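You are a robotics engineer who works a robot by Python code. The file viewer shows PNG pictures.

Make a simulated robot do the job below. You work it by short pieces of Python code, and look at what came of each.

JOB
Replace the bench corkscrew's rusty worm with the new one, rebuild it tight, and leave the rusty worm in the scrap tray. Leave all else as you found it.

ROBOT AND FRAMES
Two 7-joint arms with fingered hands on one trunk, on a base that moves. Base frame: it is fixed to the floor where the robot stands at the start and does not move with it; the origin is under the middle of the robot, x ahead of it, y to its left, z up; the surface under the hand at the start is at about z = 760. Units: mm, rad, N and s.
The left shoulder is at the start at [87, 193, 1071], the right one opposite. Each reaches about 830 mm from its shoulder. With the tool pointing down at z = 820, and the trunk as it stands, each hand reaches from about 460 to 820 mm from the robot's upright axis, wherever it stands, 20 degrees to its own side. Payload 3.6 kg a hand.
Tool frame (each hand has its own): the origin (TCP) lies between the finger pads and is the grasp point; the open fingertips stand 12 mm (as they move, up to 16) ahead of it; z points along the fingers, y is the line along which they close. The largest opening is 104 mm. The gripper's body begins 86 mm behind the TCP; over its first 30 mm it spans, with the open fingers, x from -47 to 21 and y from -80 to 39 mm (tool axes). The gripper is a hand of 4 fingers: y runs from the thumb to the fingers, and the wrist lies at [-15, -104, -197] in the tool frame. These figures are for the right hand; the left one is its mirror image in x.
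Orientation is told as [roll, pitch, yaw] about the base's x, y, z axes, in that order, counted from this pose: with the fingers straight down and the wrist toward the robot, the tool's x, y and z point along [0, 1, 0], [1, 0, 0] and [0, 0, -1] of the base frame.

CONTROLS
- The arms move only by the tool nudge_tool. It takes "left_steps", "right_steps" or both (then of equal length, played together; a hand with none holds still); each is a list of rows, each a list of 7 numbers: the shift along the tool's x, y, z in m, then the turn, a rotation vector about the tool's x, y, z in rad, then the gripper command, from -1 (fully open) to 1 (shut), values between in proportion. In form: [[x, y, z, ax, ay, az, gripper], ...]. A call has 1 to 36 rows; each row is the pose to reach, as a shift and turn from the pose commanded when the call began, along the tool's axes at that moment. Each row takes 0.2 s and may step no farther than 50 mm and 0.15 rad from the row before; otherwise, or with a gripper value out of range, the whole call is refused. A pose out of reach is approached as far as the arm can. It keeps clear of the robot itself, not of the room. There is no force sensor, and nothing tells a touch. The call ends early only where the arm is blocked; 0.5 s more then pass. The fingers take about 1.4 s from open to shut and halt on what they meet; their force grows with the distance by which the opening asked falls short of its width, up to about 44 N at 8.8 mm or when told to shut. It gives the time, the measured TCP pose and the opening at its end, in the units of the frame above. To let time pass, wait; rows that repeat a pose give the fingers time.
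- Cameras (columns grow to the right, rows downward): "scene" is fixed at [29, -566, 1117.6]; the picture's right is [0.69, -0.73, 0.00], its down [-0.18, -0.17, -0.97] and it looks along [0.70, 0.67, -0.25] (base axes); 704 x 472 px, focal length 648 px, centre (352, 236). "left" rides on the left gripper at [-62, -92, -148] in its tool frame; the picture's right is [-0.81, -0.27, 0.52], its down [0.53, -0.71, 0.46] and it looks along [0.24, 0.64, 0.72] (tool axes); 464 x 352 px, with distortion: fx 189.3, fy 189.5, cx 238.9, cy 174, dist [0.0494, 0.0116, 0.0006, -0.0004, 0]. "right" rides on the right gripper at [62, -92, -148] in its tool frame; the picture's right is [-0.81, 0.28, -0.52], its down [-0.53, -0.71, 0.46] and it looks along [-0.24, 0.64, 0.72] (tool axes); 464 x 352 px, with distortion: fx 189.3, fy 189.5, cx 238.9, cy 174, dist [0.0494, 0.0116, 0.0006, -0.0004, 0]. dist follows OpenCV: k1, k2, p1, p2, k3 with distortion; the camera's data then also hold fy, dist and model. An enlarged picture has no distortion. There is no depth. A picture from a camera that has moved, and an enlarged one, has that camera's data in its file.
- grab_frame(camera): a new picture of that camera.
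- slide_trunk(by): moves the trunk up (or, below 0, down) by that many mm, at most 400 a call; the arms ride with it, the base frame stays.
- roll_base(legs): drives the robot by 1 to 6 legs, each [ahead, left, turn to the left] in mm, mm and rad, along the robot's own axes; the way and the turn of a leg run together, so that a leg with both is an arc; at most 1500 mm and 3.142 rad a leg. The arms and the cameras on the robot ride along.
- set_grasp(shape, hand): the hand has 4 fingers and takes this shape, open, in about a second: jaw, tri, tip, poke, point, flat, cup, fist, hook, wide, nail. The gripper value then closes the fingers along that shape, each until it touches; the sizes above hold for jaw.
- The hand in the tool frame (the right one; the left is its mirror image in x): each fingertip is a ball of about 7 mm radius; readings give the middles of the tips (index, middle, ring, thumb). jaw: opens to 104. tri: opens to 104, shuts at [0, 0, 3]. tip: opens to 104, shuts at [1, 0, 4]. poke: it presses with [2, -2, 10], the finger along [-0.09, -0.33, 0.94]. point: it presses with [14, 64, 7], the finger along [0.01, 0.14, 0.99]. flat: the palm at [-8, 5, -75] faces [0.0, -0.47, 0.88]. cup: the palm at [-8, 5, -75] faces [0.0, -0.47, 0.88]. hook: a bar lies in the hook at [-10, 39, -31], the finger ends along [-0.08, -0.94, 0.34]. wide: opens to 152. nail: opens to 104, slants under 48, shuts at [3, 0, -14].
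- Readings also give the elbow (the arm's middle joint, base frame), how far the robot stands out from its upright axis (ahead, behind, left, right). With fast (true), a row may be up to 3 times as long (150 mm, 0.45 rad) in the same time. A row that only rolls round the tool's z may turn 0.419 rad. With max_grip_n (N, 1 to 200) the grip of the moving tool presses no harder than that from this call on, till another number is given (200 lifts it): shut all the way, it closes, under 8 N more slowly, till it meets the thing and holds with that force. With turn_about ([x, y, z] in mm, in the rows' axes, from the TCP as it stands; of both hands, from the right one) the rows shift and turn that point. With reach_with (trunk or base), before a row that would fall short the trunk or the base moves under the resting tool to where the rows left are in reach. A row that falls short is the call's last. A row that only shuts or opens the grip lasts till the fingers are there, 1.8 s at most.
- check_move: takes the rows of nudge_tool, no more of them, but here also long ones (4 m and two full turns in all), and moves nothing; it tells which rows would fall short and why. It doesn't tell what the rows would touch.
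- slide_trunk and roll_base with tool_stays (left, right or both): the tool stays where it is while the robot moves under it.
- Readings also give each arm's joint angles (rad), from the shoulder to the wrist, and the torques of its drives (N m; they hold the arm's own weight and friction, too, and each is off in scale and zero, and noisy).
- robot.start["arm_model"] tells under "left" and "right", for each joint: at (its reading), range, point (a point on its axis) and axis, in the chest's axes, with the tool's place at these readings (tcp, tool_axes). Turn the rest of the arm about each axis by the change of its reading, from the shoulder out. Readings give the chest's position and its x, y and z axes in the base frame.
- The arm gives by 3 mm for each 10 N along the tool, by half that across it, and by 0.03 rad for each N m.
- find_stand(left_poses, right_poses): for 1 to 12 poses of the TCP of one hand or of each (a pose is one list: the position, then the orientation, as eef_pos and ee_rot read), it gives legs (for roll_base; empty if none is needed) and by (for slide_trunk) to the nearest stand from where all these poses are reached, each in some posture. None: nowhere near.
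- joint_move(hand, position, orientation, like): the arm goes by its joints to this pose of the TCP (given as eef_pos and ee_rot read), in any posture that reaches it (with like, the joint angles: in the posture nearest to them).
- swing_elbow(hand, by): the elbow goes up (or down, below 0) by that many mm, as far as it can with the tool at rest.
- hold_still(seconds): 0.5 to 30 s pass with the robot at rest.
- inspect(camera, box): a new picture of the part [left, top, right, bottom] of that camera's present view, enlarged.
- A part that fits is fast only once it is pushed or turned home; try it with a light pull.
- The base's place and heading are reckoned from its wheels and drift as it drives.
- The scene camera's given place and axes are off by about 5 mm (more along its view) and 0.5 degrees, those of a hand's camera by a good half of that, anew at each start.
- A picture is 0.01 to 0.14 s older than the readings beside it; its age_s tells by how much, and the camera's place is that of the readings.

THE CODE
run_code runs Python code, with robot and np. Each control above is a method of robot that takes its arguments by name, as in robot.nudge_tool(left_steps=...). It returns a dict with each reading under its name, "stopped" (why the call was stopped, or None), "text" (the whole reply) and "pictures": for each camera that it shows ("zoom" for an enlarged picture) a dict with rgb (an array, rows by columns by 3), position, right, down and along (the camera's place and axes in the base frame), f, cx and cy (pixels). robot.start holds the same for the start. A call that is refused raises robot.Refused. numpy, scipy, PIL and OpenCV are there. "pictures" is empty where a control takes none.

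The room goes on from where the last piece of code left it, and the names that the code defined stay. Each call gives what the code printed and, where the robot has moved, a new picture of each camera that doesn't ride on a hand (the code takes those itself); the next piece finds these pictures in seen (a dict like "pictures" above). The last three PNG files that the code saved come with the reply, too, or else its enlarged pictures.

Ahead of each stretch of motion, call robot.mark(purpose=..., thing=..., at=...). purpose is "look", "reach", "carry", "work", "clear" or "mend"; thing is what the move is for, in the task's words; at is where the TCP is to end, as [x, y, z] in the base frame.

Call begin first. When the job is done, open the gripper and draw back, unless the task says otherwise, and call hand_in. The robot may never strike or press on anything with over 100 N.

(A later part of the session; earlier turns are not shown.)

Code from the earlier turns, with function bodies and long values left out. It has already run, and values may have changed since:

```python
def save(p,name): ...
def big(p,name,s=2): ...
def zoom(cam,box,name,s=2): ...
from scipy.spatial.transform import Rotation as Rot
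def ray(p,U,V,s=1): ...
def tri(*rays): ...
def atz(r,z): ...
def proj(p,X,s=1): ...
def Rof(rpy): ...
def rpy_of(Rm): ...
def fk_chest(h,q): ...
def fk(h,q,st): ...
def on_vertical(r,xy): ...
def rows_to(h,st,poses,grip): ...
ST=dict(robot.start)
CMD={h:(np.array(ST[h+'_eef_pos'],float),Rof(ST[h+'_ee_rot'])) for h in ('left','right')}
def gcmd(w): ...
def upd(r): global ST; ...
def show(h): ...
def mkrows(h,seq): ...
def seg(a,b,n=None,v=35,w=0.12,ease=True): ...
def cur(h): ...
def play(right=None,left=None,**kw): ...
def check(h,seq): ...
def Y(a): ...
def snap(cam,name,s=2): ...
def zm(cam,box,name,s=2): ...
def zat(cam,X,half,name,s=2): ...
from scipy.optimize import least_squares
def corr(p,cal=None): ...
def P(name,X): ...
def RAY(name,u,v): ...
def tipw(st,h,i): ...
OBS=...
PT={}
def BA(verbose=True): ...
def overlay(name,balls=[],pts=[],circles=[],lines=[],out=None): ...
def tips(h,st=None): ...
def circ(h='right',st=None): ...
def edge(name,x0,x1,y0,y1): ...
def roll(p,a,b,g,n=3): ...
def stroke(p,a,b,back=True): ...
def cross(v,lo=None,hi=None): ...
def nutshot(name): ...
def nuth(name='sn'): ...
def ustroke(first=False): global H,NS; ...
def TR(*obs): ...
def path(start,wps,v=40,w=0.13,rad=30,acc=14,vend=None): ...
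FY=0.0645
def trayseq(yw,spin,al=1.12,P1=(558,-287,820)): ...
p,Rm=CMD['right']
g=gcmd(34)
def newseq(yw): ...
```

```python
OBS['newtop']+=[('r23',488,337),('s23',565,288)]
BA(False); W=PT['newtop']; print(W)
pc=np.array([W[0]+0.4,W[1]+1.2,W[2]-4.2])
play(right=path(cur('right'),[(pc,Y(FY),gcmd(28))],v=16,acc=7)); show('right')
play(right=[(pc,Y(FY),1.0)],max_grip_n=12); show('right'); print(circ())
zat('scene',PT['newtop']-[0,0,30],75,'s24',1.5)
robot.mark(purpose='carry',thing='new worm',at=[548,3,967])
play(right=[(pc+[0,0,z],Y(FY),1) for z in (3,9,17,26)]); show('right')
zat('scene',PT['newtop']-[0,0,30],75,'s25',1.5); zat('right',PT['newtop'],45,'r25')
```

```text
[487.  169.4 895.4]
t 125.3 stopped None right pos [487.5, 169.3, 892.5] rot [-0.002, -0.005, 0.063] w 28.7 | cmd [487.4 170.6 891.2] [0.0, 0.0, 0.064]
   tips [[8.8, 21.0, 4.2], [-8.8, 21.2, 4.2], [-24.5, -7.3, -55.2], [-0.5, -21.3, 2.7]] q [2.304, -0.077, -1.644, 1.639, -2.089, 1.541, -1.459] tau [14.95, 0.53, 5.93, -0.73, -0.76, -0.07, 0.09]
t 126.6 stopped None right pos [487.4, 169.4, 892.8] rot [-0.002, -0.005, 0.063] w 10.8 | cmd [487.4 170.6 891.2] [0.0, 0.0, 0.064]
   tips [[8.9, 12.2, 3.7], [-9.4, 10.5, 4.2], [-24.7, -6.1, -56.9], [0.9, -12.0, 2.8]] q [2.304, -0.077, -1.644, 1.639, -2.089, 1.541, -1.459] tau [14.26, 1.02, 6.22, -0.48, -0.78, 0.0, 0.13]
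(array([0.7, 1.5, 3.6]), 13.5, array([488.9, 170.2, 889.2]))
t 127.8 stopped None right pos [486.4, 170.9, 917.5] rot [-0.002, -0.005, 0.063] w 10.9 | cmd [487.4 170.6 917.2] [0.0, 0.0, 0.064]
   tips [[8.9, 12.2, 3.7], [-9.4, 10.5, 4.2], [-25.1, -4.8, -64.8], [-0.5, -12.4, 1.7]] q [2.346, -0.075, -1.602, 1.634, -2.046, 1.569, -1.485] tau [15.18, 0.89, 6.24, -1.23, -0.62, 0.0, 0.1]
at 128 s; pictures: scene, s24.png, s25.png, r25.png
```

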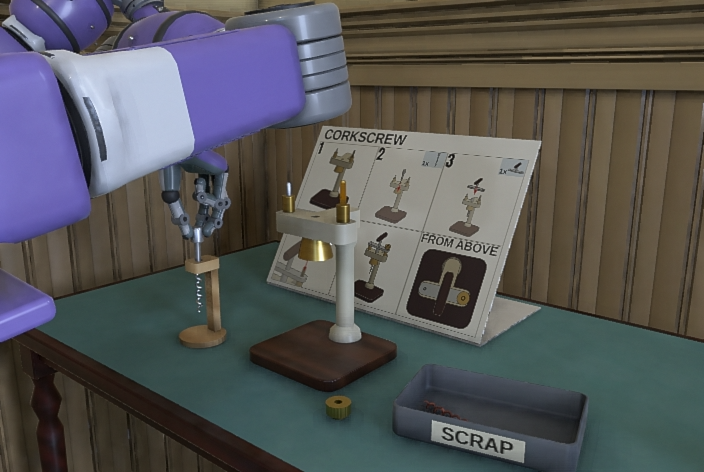

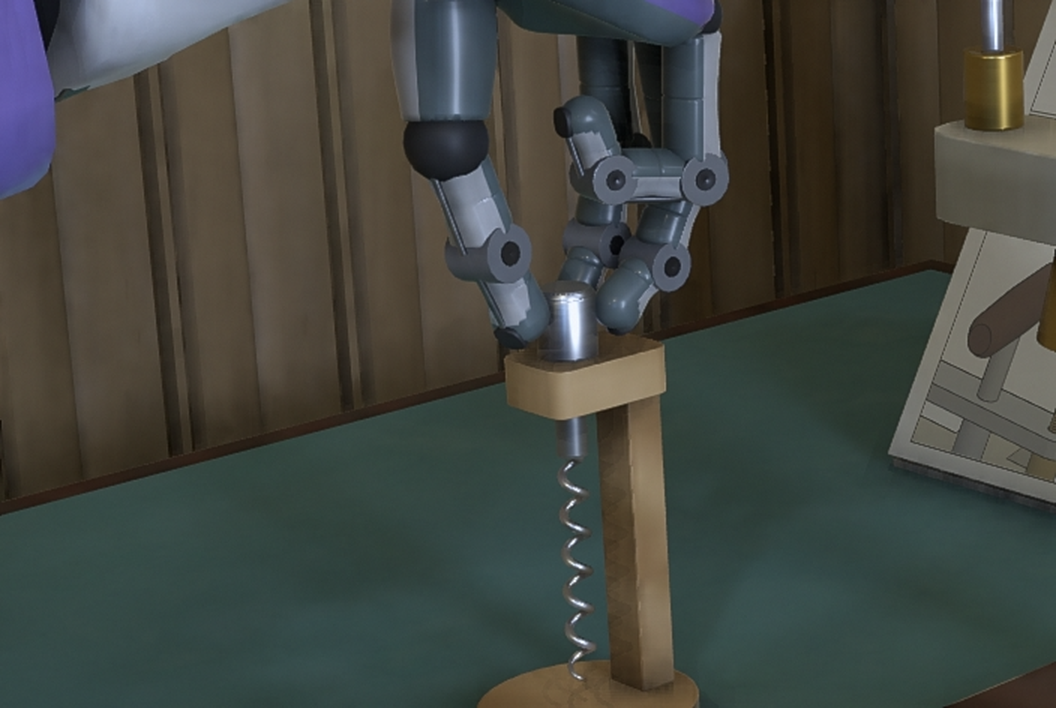

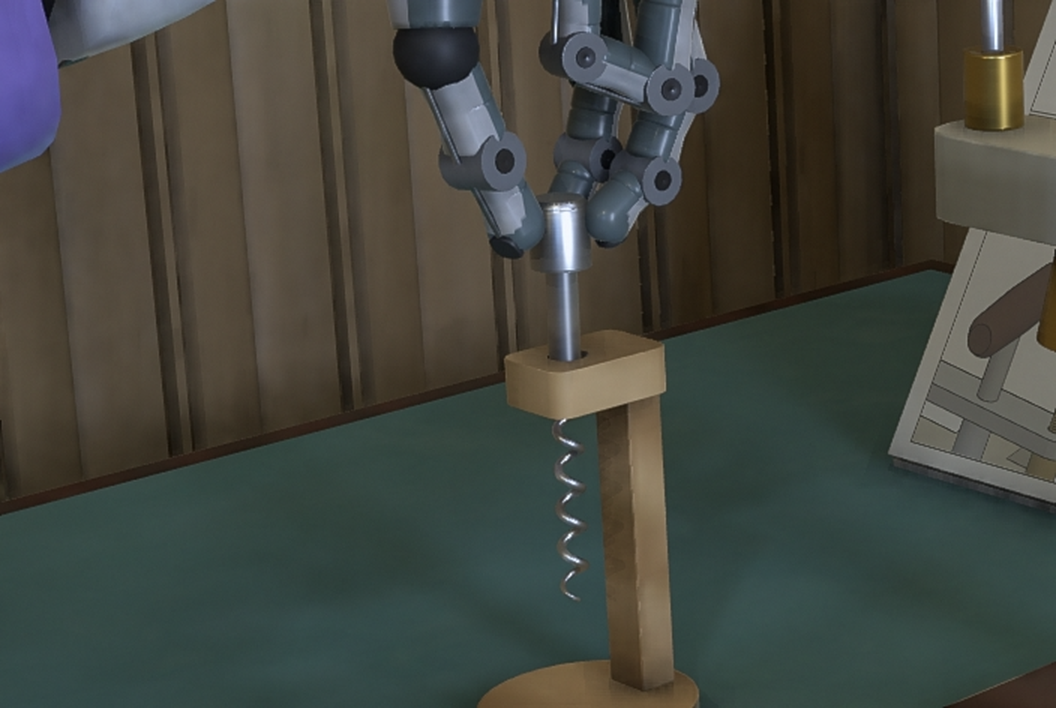

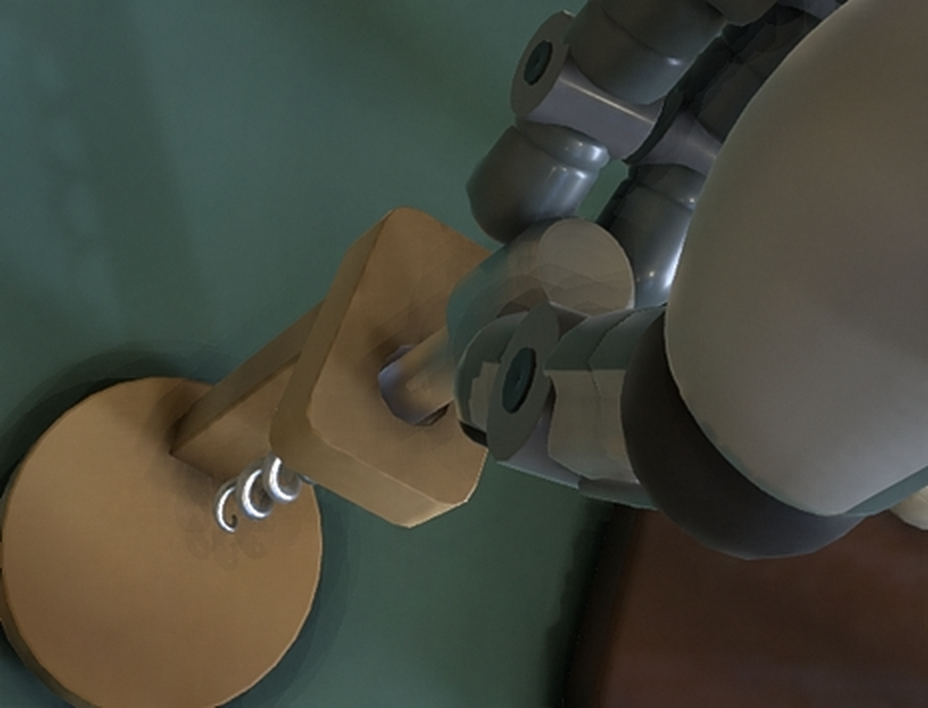

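```python
play(right=path(cur('right'),[(pc+[0.4,-0.5,116],Y(FY),1)],v=14,acc=7)); show('right')
zat('scene',PT['newtop']+[0,0,20],90,'s26',1.5); zat('right',PT['newtop']+[0,0,30],55,'r26')
```

```text
t 129.9 stopped None right pos [488.8, 170.0, 1007.4] rot [-0.002, -0.005, 0.063] w 10.8 | cmd [ 487.8  170.1 1007.2] [0.0, 0.0, 0.064]
   tips [[9.2, 12.1, 3.0], [-9.4, 10.5, 4.2], [-25.1, -4.8, -64.8], [-0.5, -12.4, 1.7]] q [2.515, -0.073, -1.501, 1.545, -1.876, 1.614, -1.597] tau [14.55, 2.94, 5.98, -1.39, -0.73, -0.03, 0.07]
at 130 s; pictures: scene, s26.png, r26.png
```

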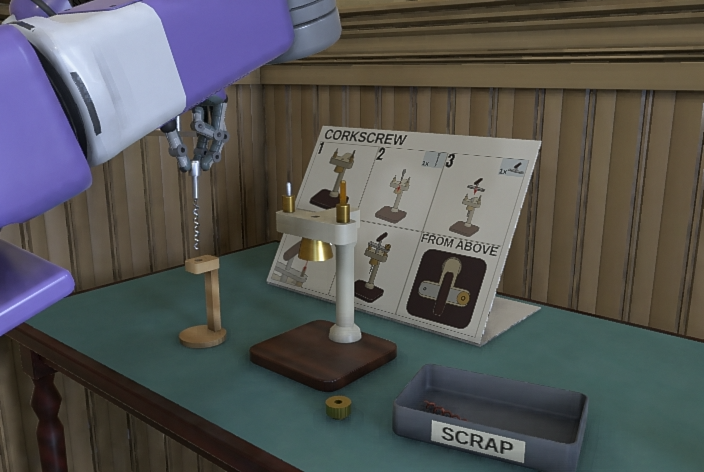

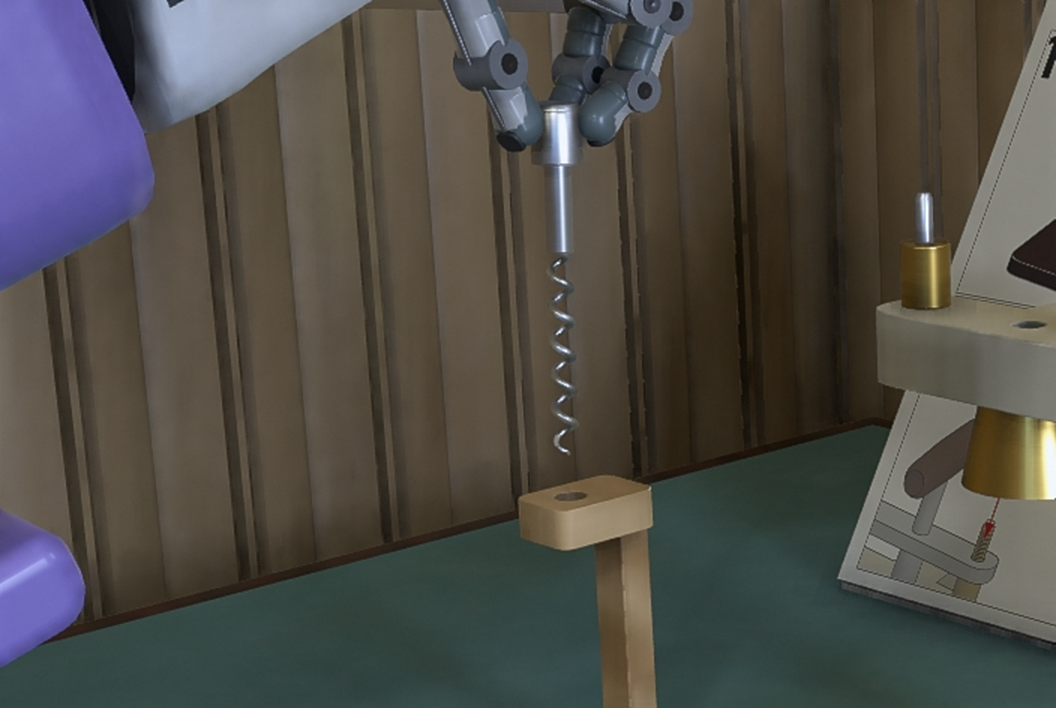

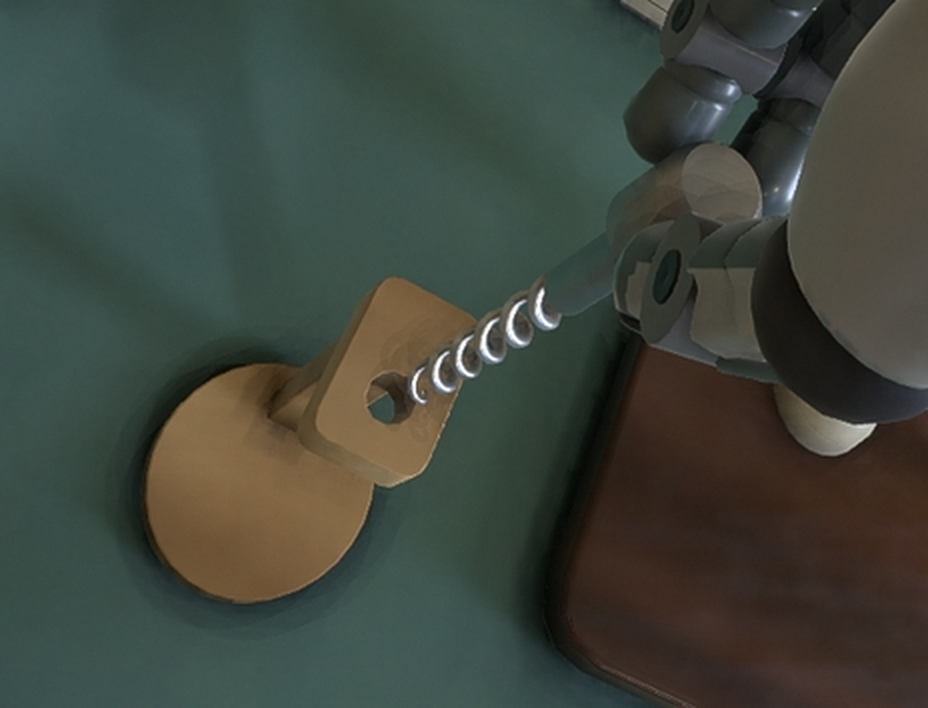

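```python
sq=path(cur('right'),[((488,155,1060),Y(FY),1),((500,40,1108),Y(FY),1),((548.5,3.5,1104),Y(FY),1),((548.5,3.5,1080),Y(FY),1)],v=30,rad=25,acc=9,vend=6)
for p,Rm,g in sq: print(p+Rm@[0,0,119],end=' ')
print(check('right',sq))
play(right=sq); show('right')
zat('scene',(548,4,1015),70,'s27',1.5); zat('right',(548,4,1000),45,'r27'); zat('left',(548,4,1010),42,'l27')
```

```text
[487.8 168.7 893.2] [487.9 164.8 906.8] [488.1 157.6 927.9] [489.7 139.3 947. ] [492.4 112.9 958.6] [495.2  85.9 969.8] [498.1  59.1 981. ] [508.8  35.7 987.2] [528.4  18.6 986.7] [544.4   6.6 984.3] [548.5   3.5 973.9] [548.5   3.5 964.5] [548.5   3.5 961. ] every row is in reach
right fingertips at the last pose, as now bent (base frame): [[560.0, 12.0, 1077.0], [561.0, -6.0, 1076.0], [545.0, -23.0, 1145.0], [536.0, 2.0, 1078.0]]
t 133.0 stopped None right pos [549.3, 1.8, 1078.8] rot [-0.002, -0.005, 0.063] w 10.5 | cmd [ 548.5    3.5 1080. ] [0.0, 0.0, 0.064]
   tips [[8.3, 11.2, 2.9], [-8.3, 12.1, 3.2], [-25.2, -4.0, -65.2], [0.2, -12.5, 3.2]] q [2.58, 0.389, -1.429, 1.669, -1.775, 1.606, -1.936] tau [14.95, 0.31, 6.12, -1.73, -0.68, -0.33, 0.16]
at 133 s; pictures: scene, s27.png, r27.png, l27.png
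```

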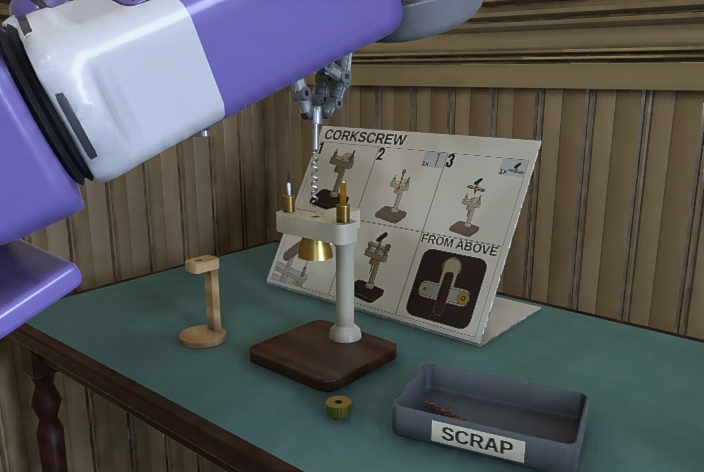

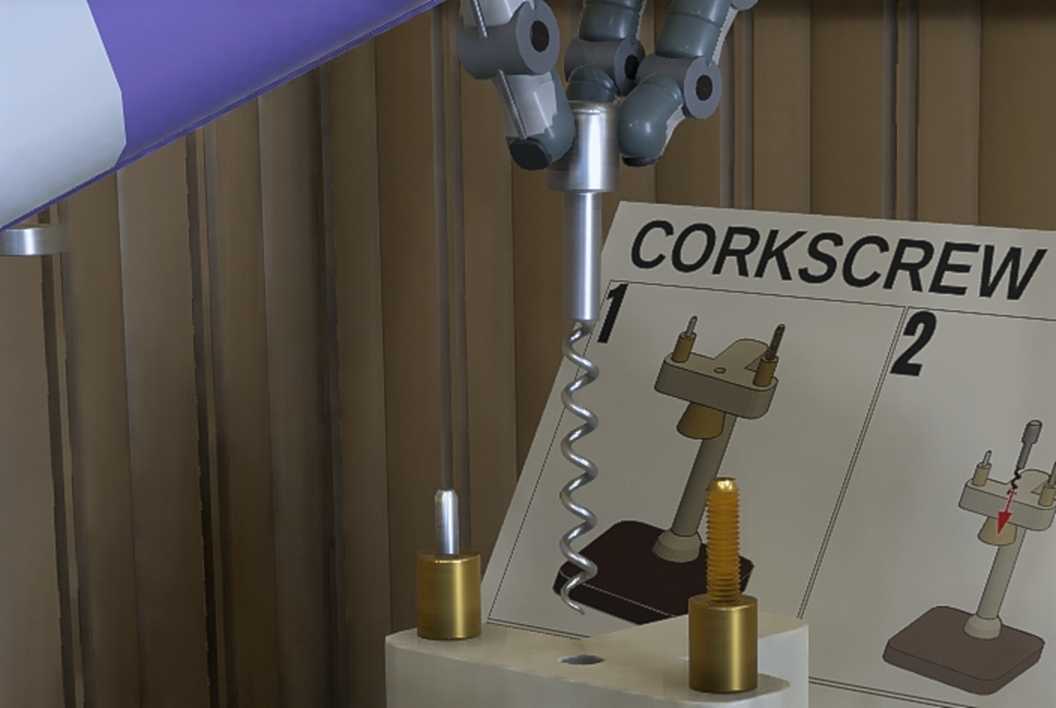

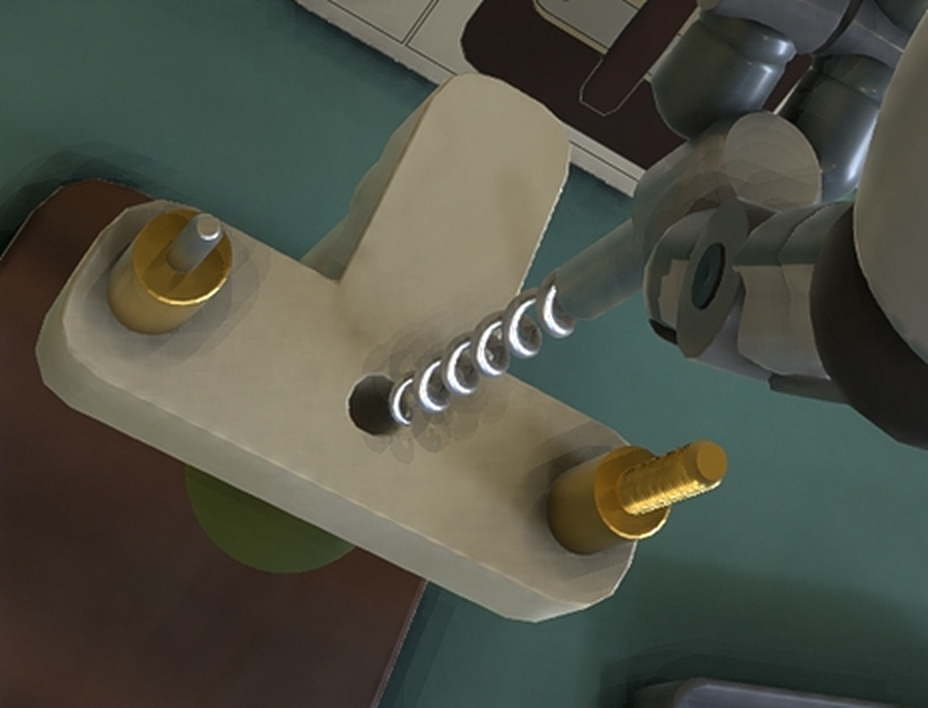

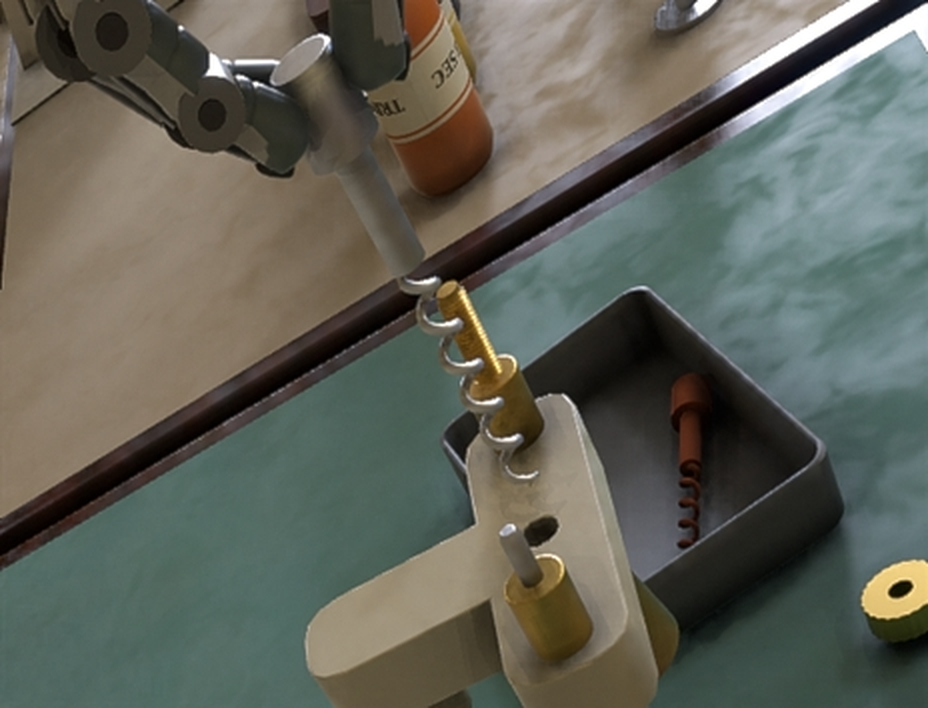

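```python
def anchored(name,X,uv):
    d=P(name,X)-np.array(uv); return lambda u,v: RAY(name,u+d[0],v+d[1])
def fit_axis(obs,z0,z1):
    # obs: list of rays lying on the axis; returns xy at z0 and z1
    def res(x):
        A=np.array([x[0],x[1],z0]);B=np.array([x[2],x[3],z1]); u=(B-A)/np.linalg.norm(B-A)
        return [ (A-o)@np.cross(d,u)/np.linalg.norm(np.cross(d,u)) for o,d in obs]
    r=least_squares(res,[548,3,548,3]); return r.x[:2],r.x[2:],np.round(r.fun,1)
Hh=PT['hole']
fs=anchored('s27',Hh,(581,660)); fr=anchored('r27',Hh,(373,404)); fl=anchored('l27',Hh,(541,530))
print([P(n,Hh) for n in ('s27','r27','l27')])
os_=[fs(583,150),fs(582,318),fs(580,375),fs(579.5,470),fs(578,555)]
or_=[fr(772,160),fr(568,297),fr(492,350),fr(434,387)]
ol_=[fl(302,60),fl(409,264),fl(462,356),fl(502,432)]
for nm,o in (('all',os_+or_+ol_),('sr',os_+or_),('sl',os_+ol_)): print(nm,fit_axis(o,951,1080),Hh)
a,b,_=fit_axis(os_+or_+ol_,951,1080)
for n in ('s27','r27','l27'):
    overlay(n,lines=[((*a,951),(*b,1080)),(Hh,Hh+[0,0,130])],circles=[(Hh,5.2)]+[((*(a+(b-a)*(z-951)/129),z),4.5) for z in (961,1030)])
```

```text
[array([581.8, 660. ]), array([378.3, 409.6]), array([540. , 528.9])]
all (array([545. ,   0.8]), array([549.2,   0.6]), array([-0. , -0.2,  0.2,  0.1,  0.2,  0.1, -0. , -0.3, -0.1, -0.3,  0.5, -0. ,  0.3])) [548.1   3.  950.9]
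sr (array([544.6,   0.7]), array([549.4,   0.6]), array([ 0.1, -0.2,  0.1, -0. ,  0.1,  0. ,  0.1, -0.2,  0.1])) [548.1   3.  950.9]
sl (array([545.3,   1.4]), array([549.1,   0.4]), array([ 0.1, -0.2,  0.1, -0. ,  0.1, -0.2,  0.4, -0.2, -0. ])) [548.1   3.  950.9]
at 133 s; pictures: s27_o.png, r27_o.png, l27_o.png
```

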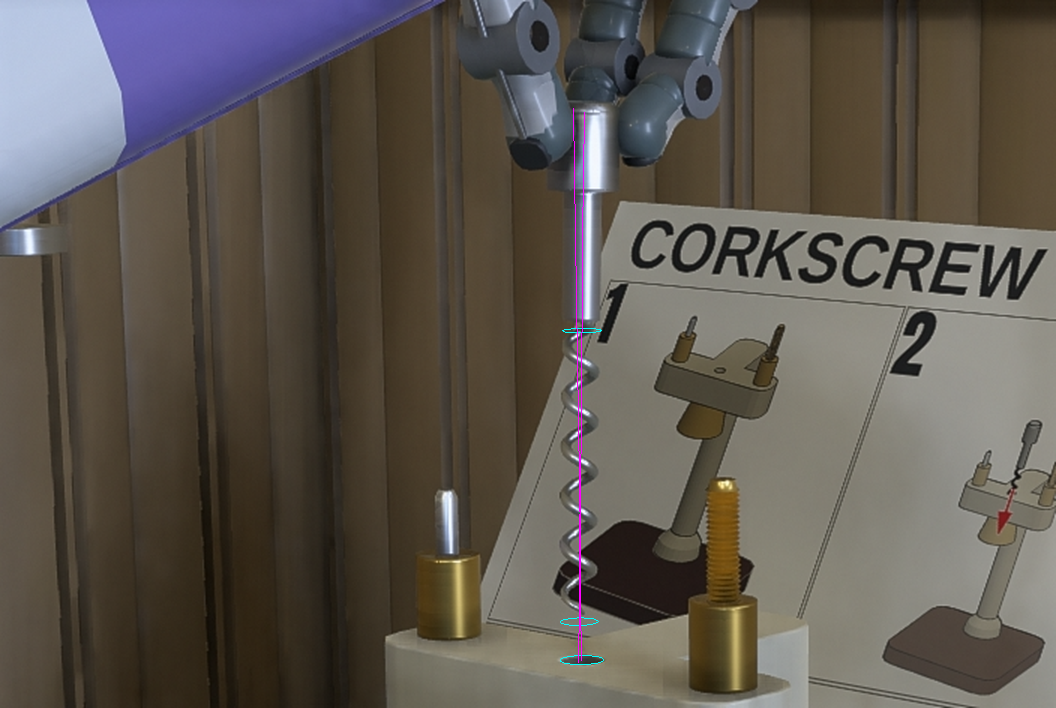

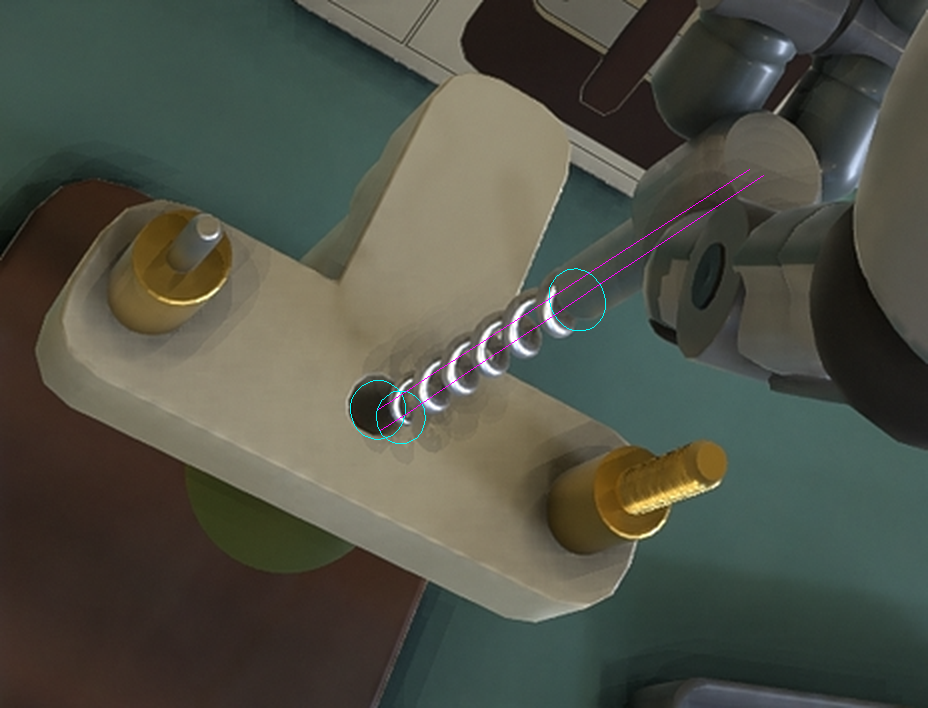

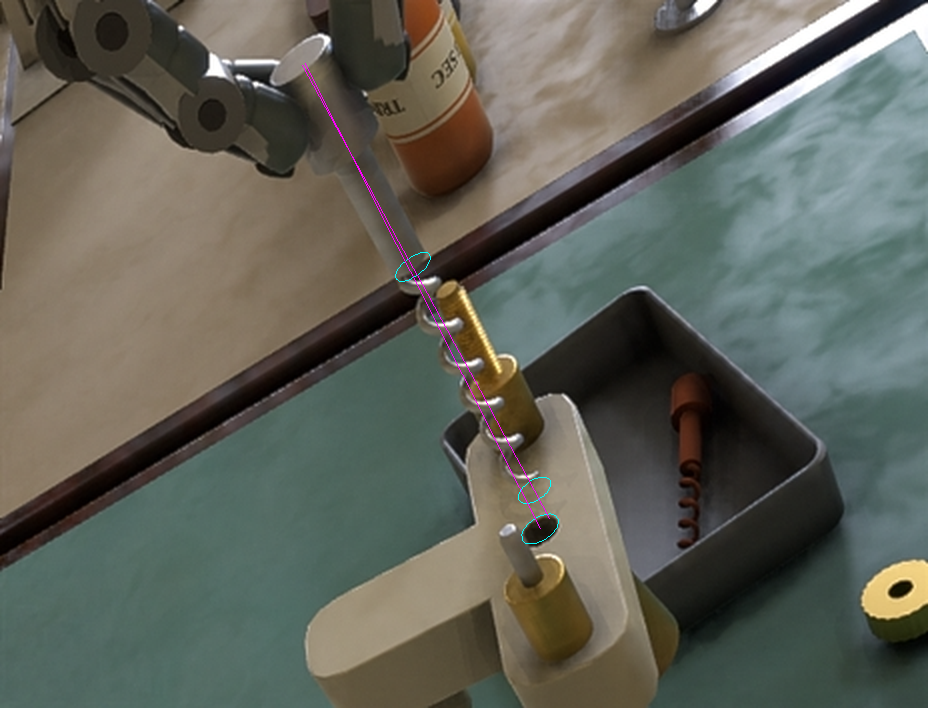

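```python
RW=Rot.from_rotvec([-0.001,-0.0326,0]).as_matrix()@Y(FY)
pw=np.array([548.5-1.1,3.5+2.3,1080-8.5])
play(right=seg(cur('right'),(pw,RW,1),n=3)); show('right')
zat('scene',(548,4,985),40,'s28',1.5); zat('right',(548,4,975),30,'r28'); zat('left',(548,4,985),30,'l28')
for n in ('s28','r28','l28'):
    print(P(n,Hh)); overlay(n,lines=[(Hh,Hh+[0,0,130])])
```

```text
t 134.1 stopped None right pos [546.8, 5.3, 1071.9] rot [-0.004, -0.031, 0.064] w 10.5 | cmd [ 547.4    5.8 1071.5] [-0.003, -0.032, 0.065]
   tips [[8.3, 11.2, 2.9], [-8.3, 12.1, 3.2], [-25.2, -4.0, -65.2], [0.2, -12.5, 3.2]] q [2.571, 0.393, -1.44, 1.71, -1.806, 1.593, -1.901] tau [14.53, 0.35, 5.77, -1.77, -0.8, -0.34, 0.06]
[617.1 666.8]
[415.9 393. ]
[514.3 489.9]
at 134 s; pictures: scene, s28_o.png, r28_o.png, l28_o.png
```

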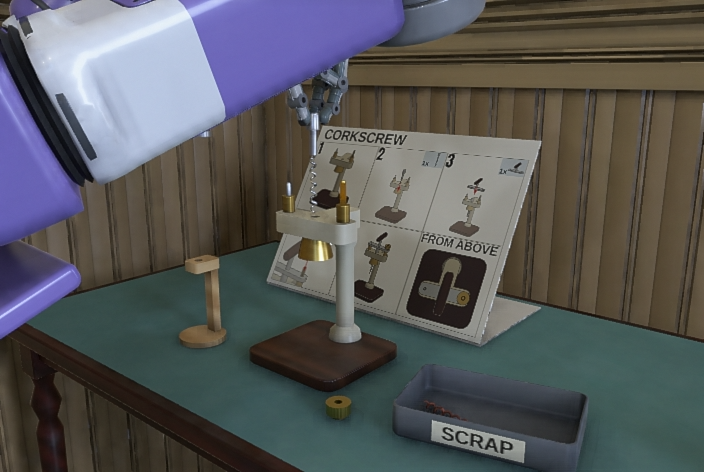

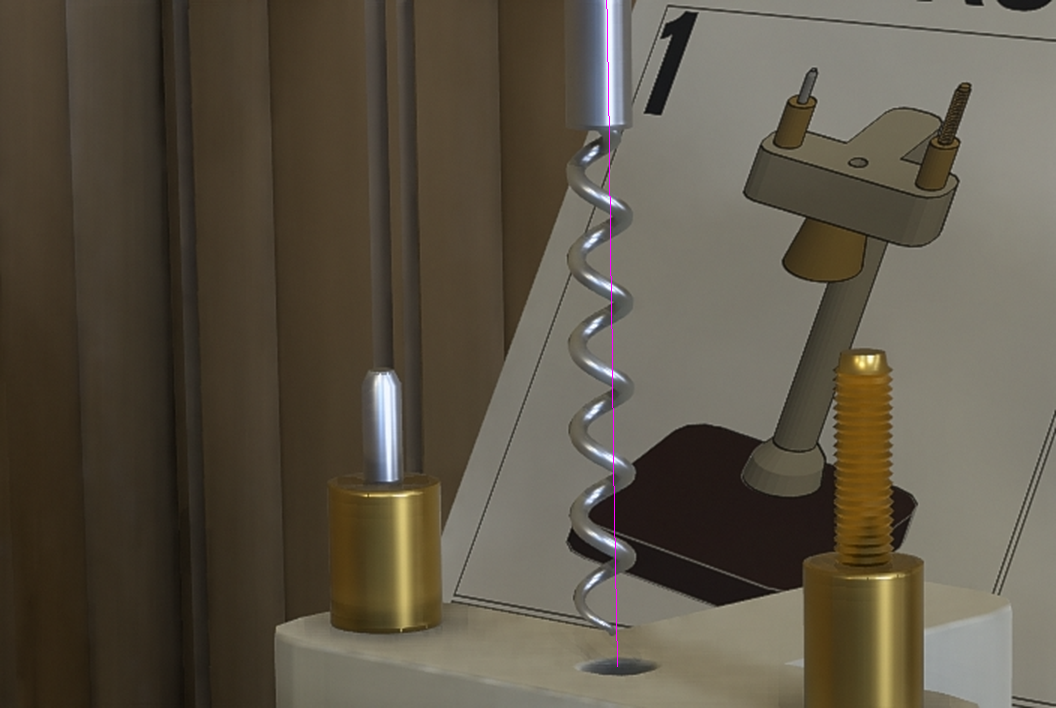

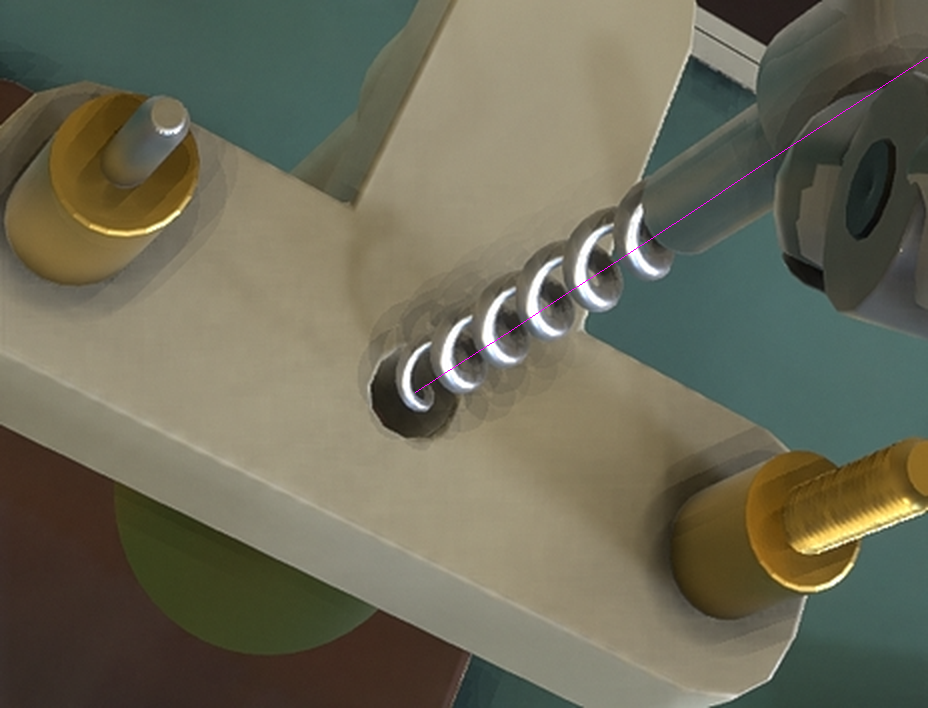

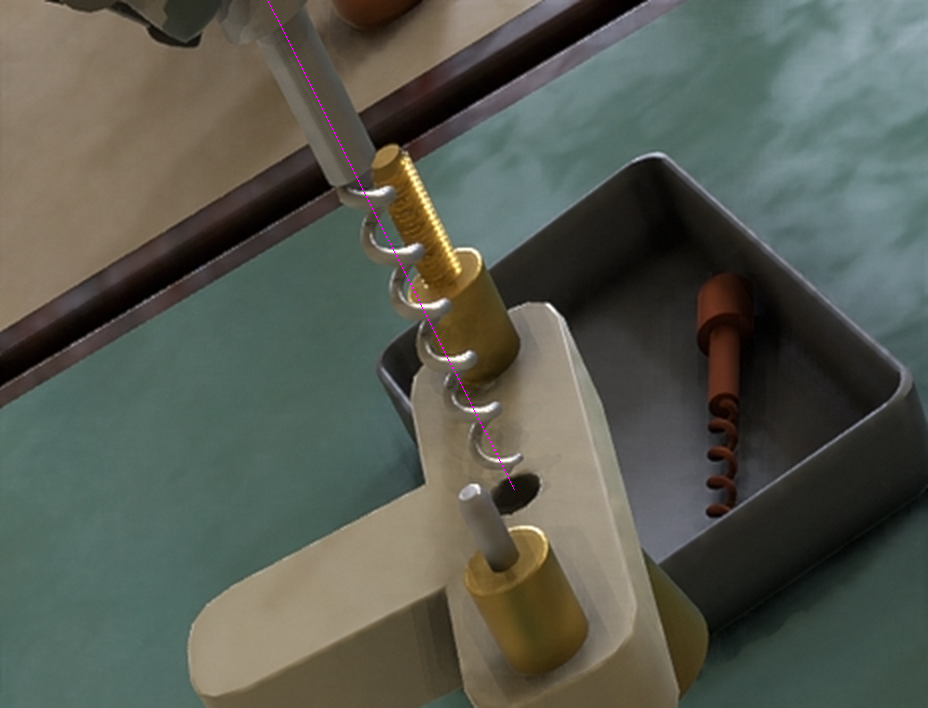

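```python
fs=anchored('s28',Hh,(616,666)); fr=anchored('r28',Hh,(414,393)); fl=anchored('l28',Hh,(515,492))
os_=[fs(599,60),fs(600,200),fs(601,345),fs(602,450),fs(603,535)]
or_=[fr(678,215),fr(592,260),fr(547,291),fr(504,319),fr(460,346)]
ol_=[fl(288,40),fl(352,170),fl(392,238),fl(446,343),fl(473,393)]
for nm,o in (('all',os_+or_+ol_),('sr',os_+or_),('sl',os_+ol_)): print(nm,fit_axis(o,951,1070),Hh)
```

```text
all (array([547. ,   5.1]), array([547.9,   3.5]), array([ 0.1, -0.1, -0.2, -0.3, -0.5, -0.4,  0.5,  0.3,  0.3,  0.4,  0. ,  0.3, -0.4, -0.5, -0.7])) [548.1   3.  950.9]
sr (array([548. ,   5.4]), array([547.2,   3.2]), array([-0. ,  0. ,  0. ,  0. , -0. , -0.3,  0.4,  0.1, -0.1, -0.1])) [548.1   3.  950.9]
sl (array([546.3,   3.6]), array([548.2,   4.3]), array([-0. ,  0. ,  0. ,  0. , -0. , -0.2,  0.4, -0.2,  0. , -0.1])) [548.1   3.  950.9]
at 134 s; pictures: none, as the robot has not moved
```

```python
pw=pw+[1.0,-1.6,0]
play(right=[(pw-[0,0,1.5],RW,1),(pw-[0,0,3.5],RW,1)]); show('right')
zat('scene',(548,4,985),40,'s29',1.5); zat('right',(548,4,975),30,'r29'); zat('left',(548,4,985),30,'l29')
for n in ('s29','r29','l29'):
    print(P(n,Hh)); overlay(n,lines=[(Hh,Hh+[0,0,130])])
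```

```text
t 134.8 stopped None right pos [547.3, 3.8, 1068.0] rot [-0.004, -0.031, 0.064] w 10.6 | cmd [ 548.4    4.2 1068. ] [-0.003, -0.032, 0.065]
   tips [[9.7, 10.6, 3.7], [-8.3, 12.1, 3.2], [-25.2, -4.0, -65.2], [0.2, -12.5, 3.2]] q [2.564, 0.4, -1.442, 1.719, -1.813, 1.59, -1.897] tau [14.78, 0.9, 6.05, -1.91, -0.79, -0.26, 0.19]
[617.1 666.8]
[417.3 390.4]
[514.7 489.9]
at 135 s; pictures: scene, s29_o.png, r29_o.png, l29_o.png
```

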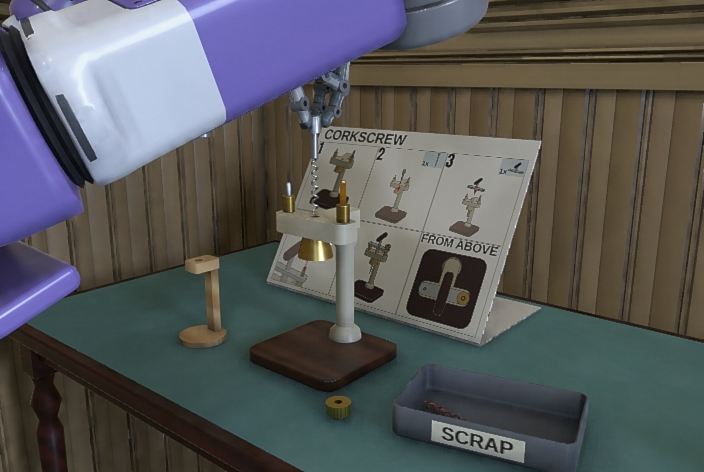

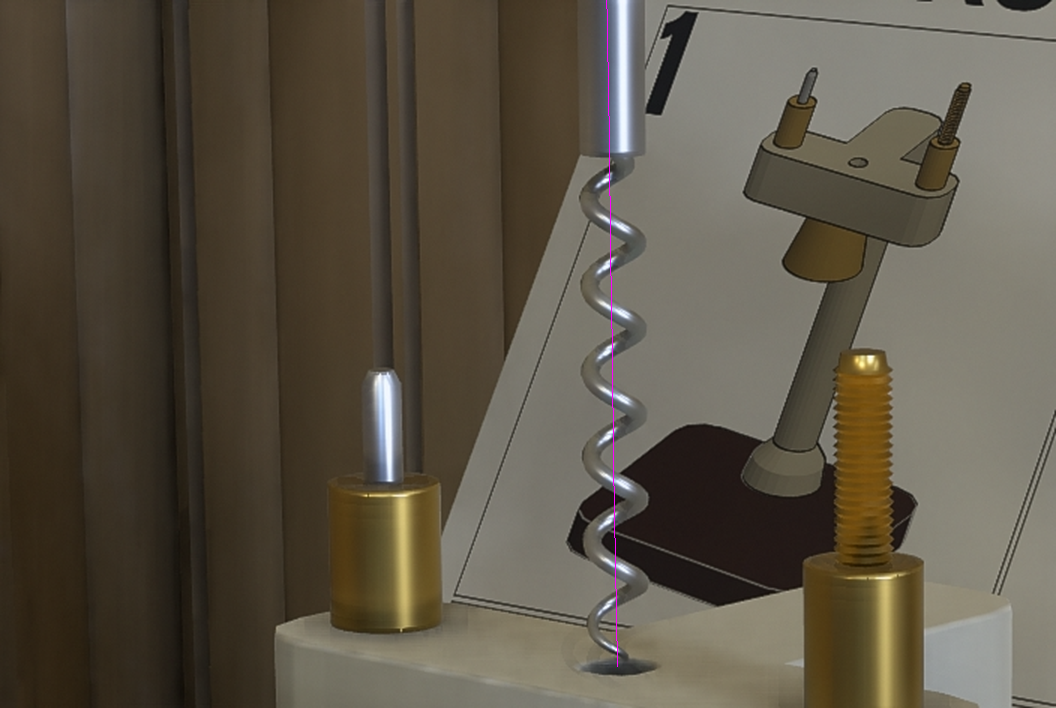

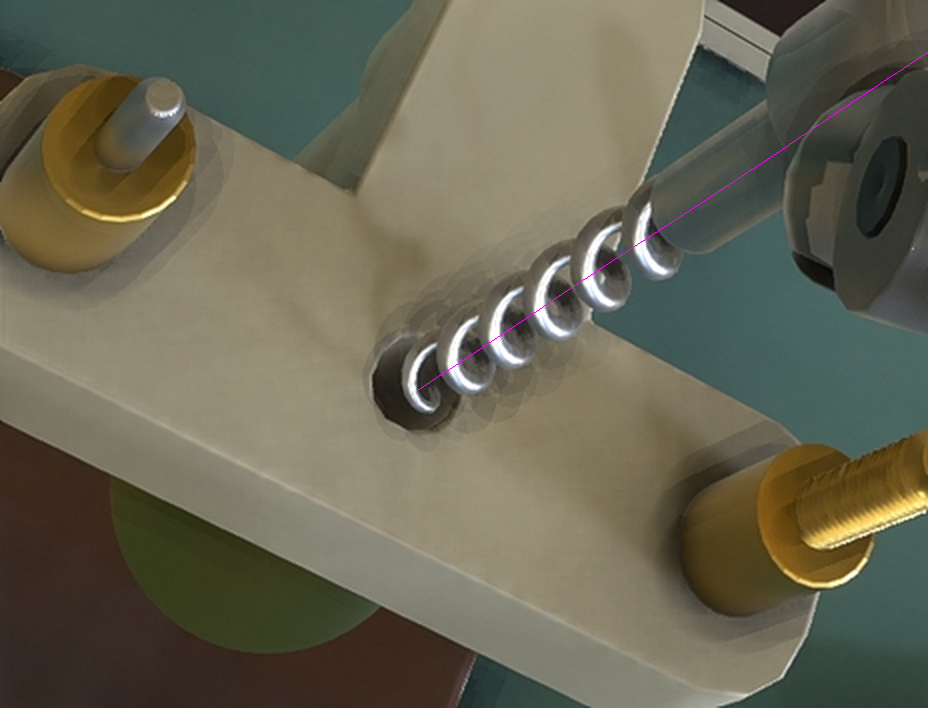

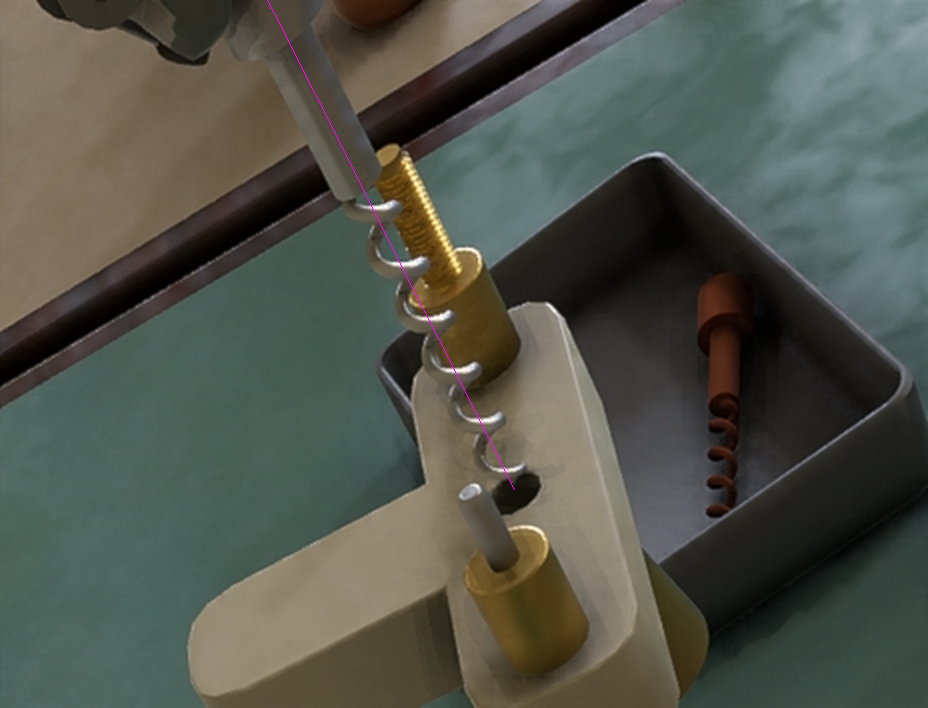

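```python
pw=CMD['right'][0]+[-0.2,-0.2,0]
play(right=[(pw-[0,0,z],RW,1) for z in (2.5,6,10,14,18)]); show('right')
zat('scene',(548,4,1000),60,'s30',1.5); zat('right',(548,4,985),35,'r30')
```

```text
t 136.2 stopped None right pos [547.6, 2.8, 1050.6] rot [-0.003, -0.029, 0.063] w 10.0 | cmd [ 548.2    4.  1050. ] [-0.003, -0.032, 0.065]
   tips [[9.7, 10.6, 3.7], [-8.3, 12.1, 3.2], [-25.2, -4.0, -65.2], [0.2, -12.5, 3.2]] q [2.538, 0.412, -1.459, 1.754, -1.84, 1.573, -1.871] tau [15.19, -0.05, 6.27, -2.08, -0.84, -0.34, 0.13]
at 136 s; pictures: scene, s30.png, r30.png
```

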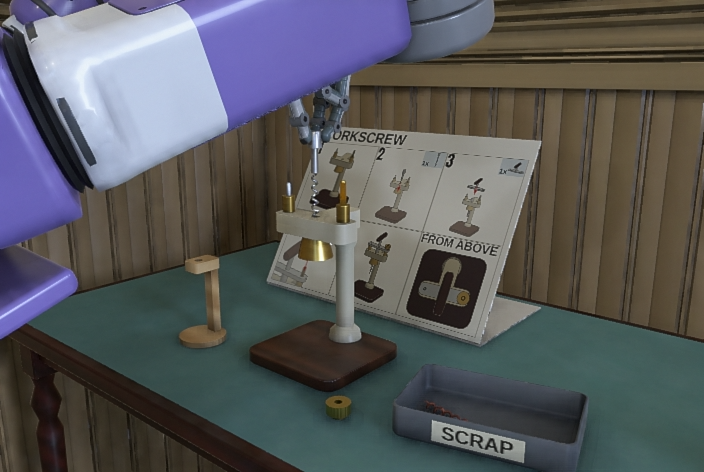

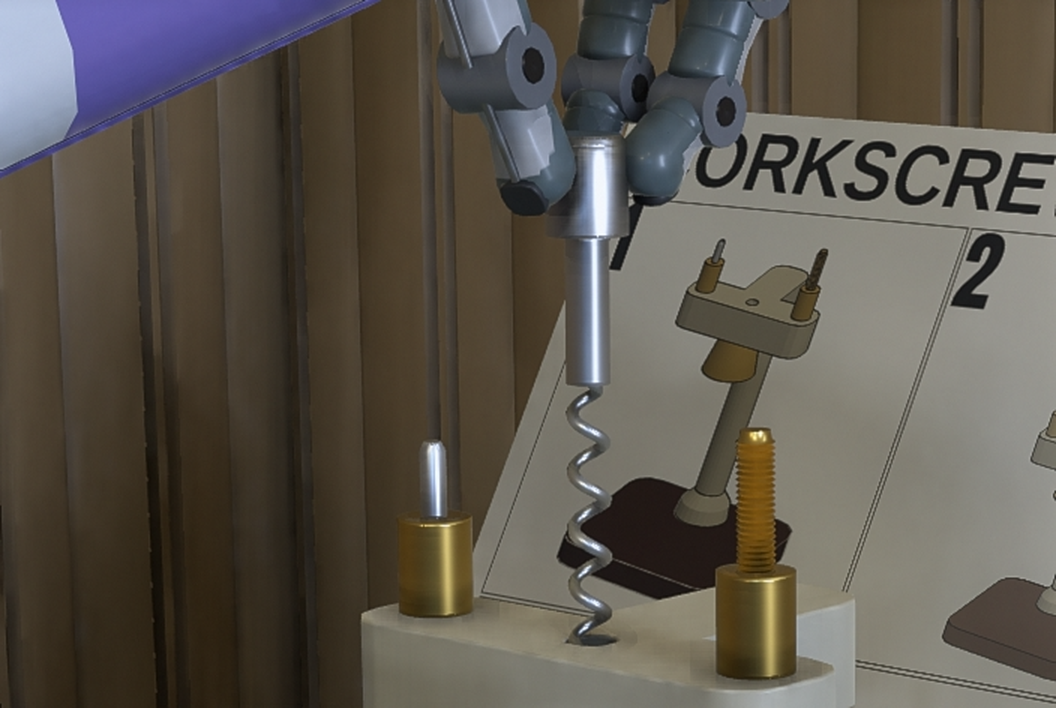

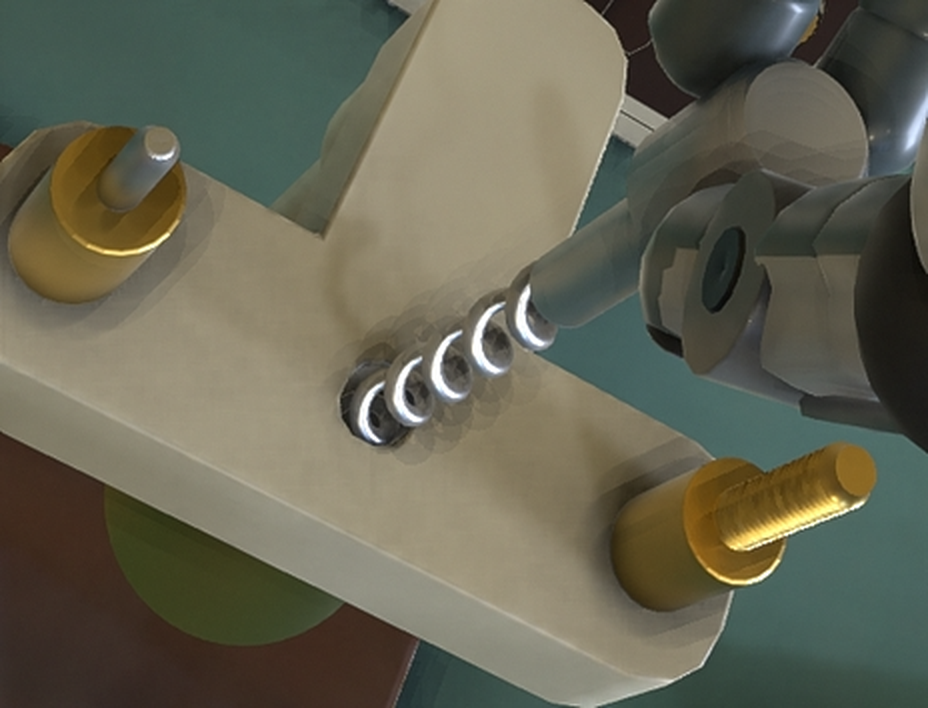

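```python
hb=on_vertical(RAY('s30',588,234),Hh[:2]); print(hb)
zs=CMD['right'][0][2]-(hb[2]-950.9); print('seat cmd z',zs)
pw=CMD['right'][0]+[0.3,0.3,0]
play(right=path(cur('right'),[((pw[0],pw[1],zs+5),RW,1)],v=11,acc=5)); show('right')
zat('scene',(548,4,930),75,'s31',1.5)
```

```text
[ 548.6    2.5 1034.1]
seat cmd z 966.7518869057618
t 138.5 stopped None right pos [549.4, 1.8, 971.9] rot [-0.003, -0.029, 0.063] w 10.0 | cmd [548.5   4.3 971.8] [-0.003, -0.032, 0.065]
   tips [[9.7, 10.6, 3.7], [-8.3, 12.1, 3.2], [-25.2, -4.0, -65.2], [1.0, -11.8, 3.3]] q [2.409, 0.438, -1.545, 1.864, -1.988, 1.496, -1.766] tau [15.26, 1.14, 6.14, -1.52, -1.07, -0.14, 0.11]
at 139 s; pictures: scene, s31.png
```

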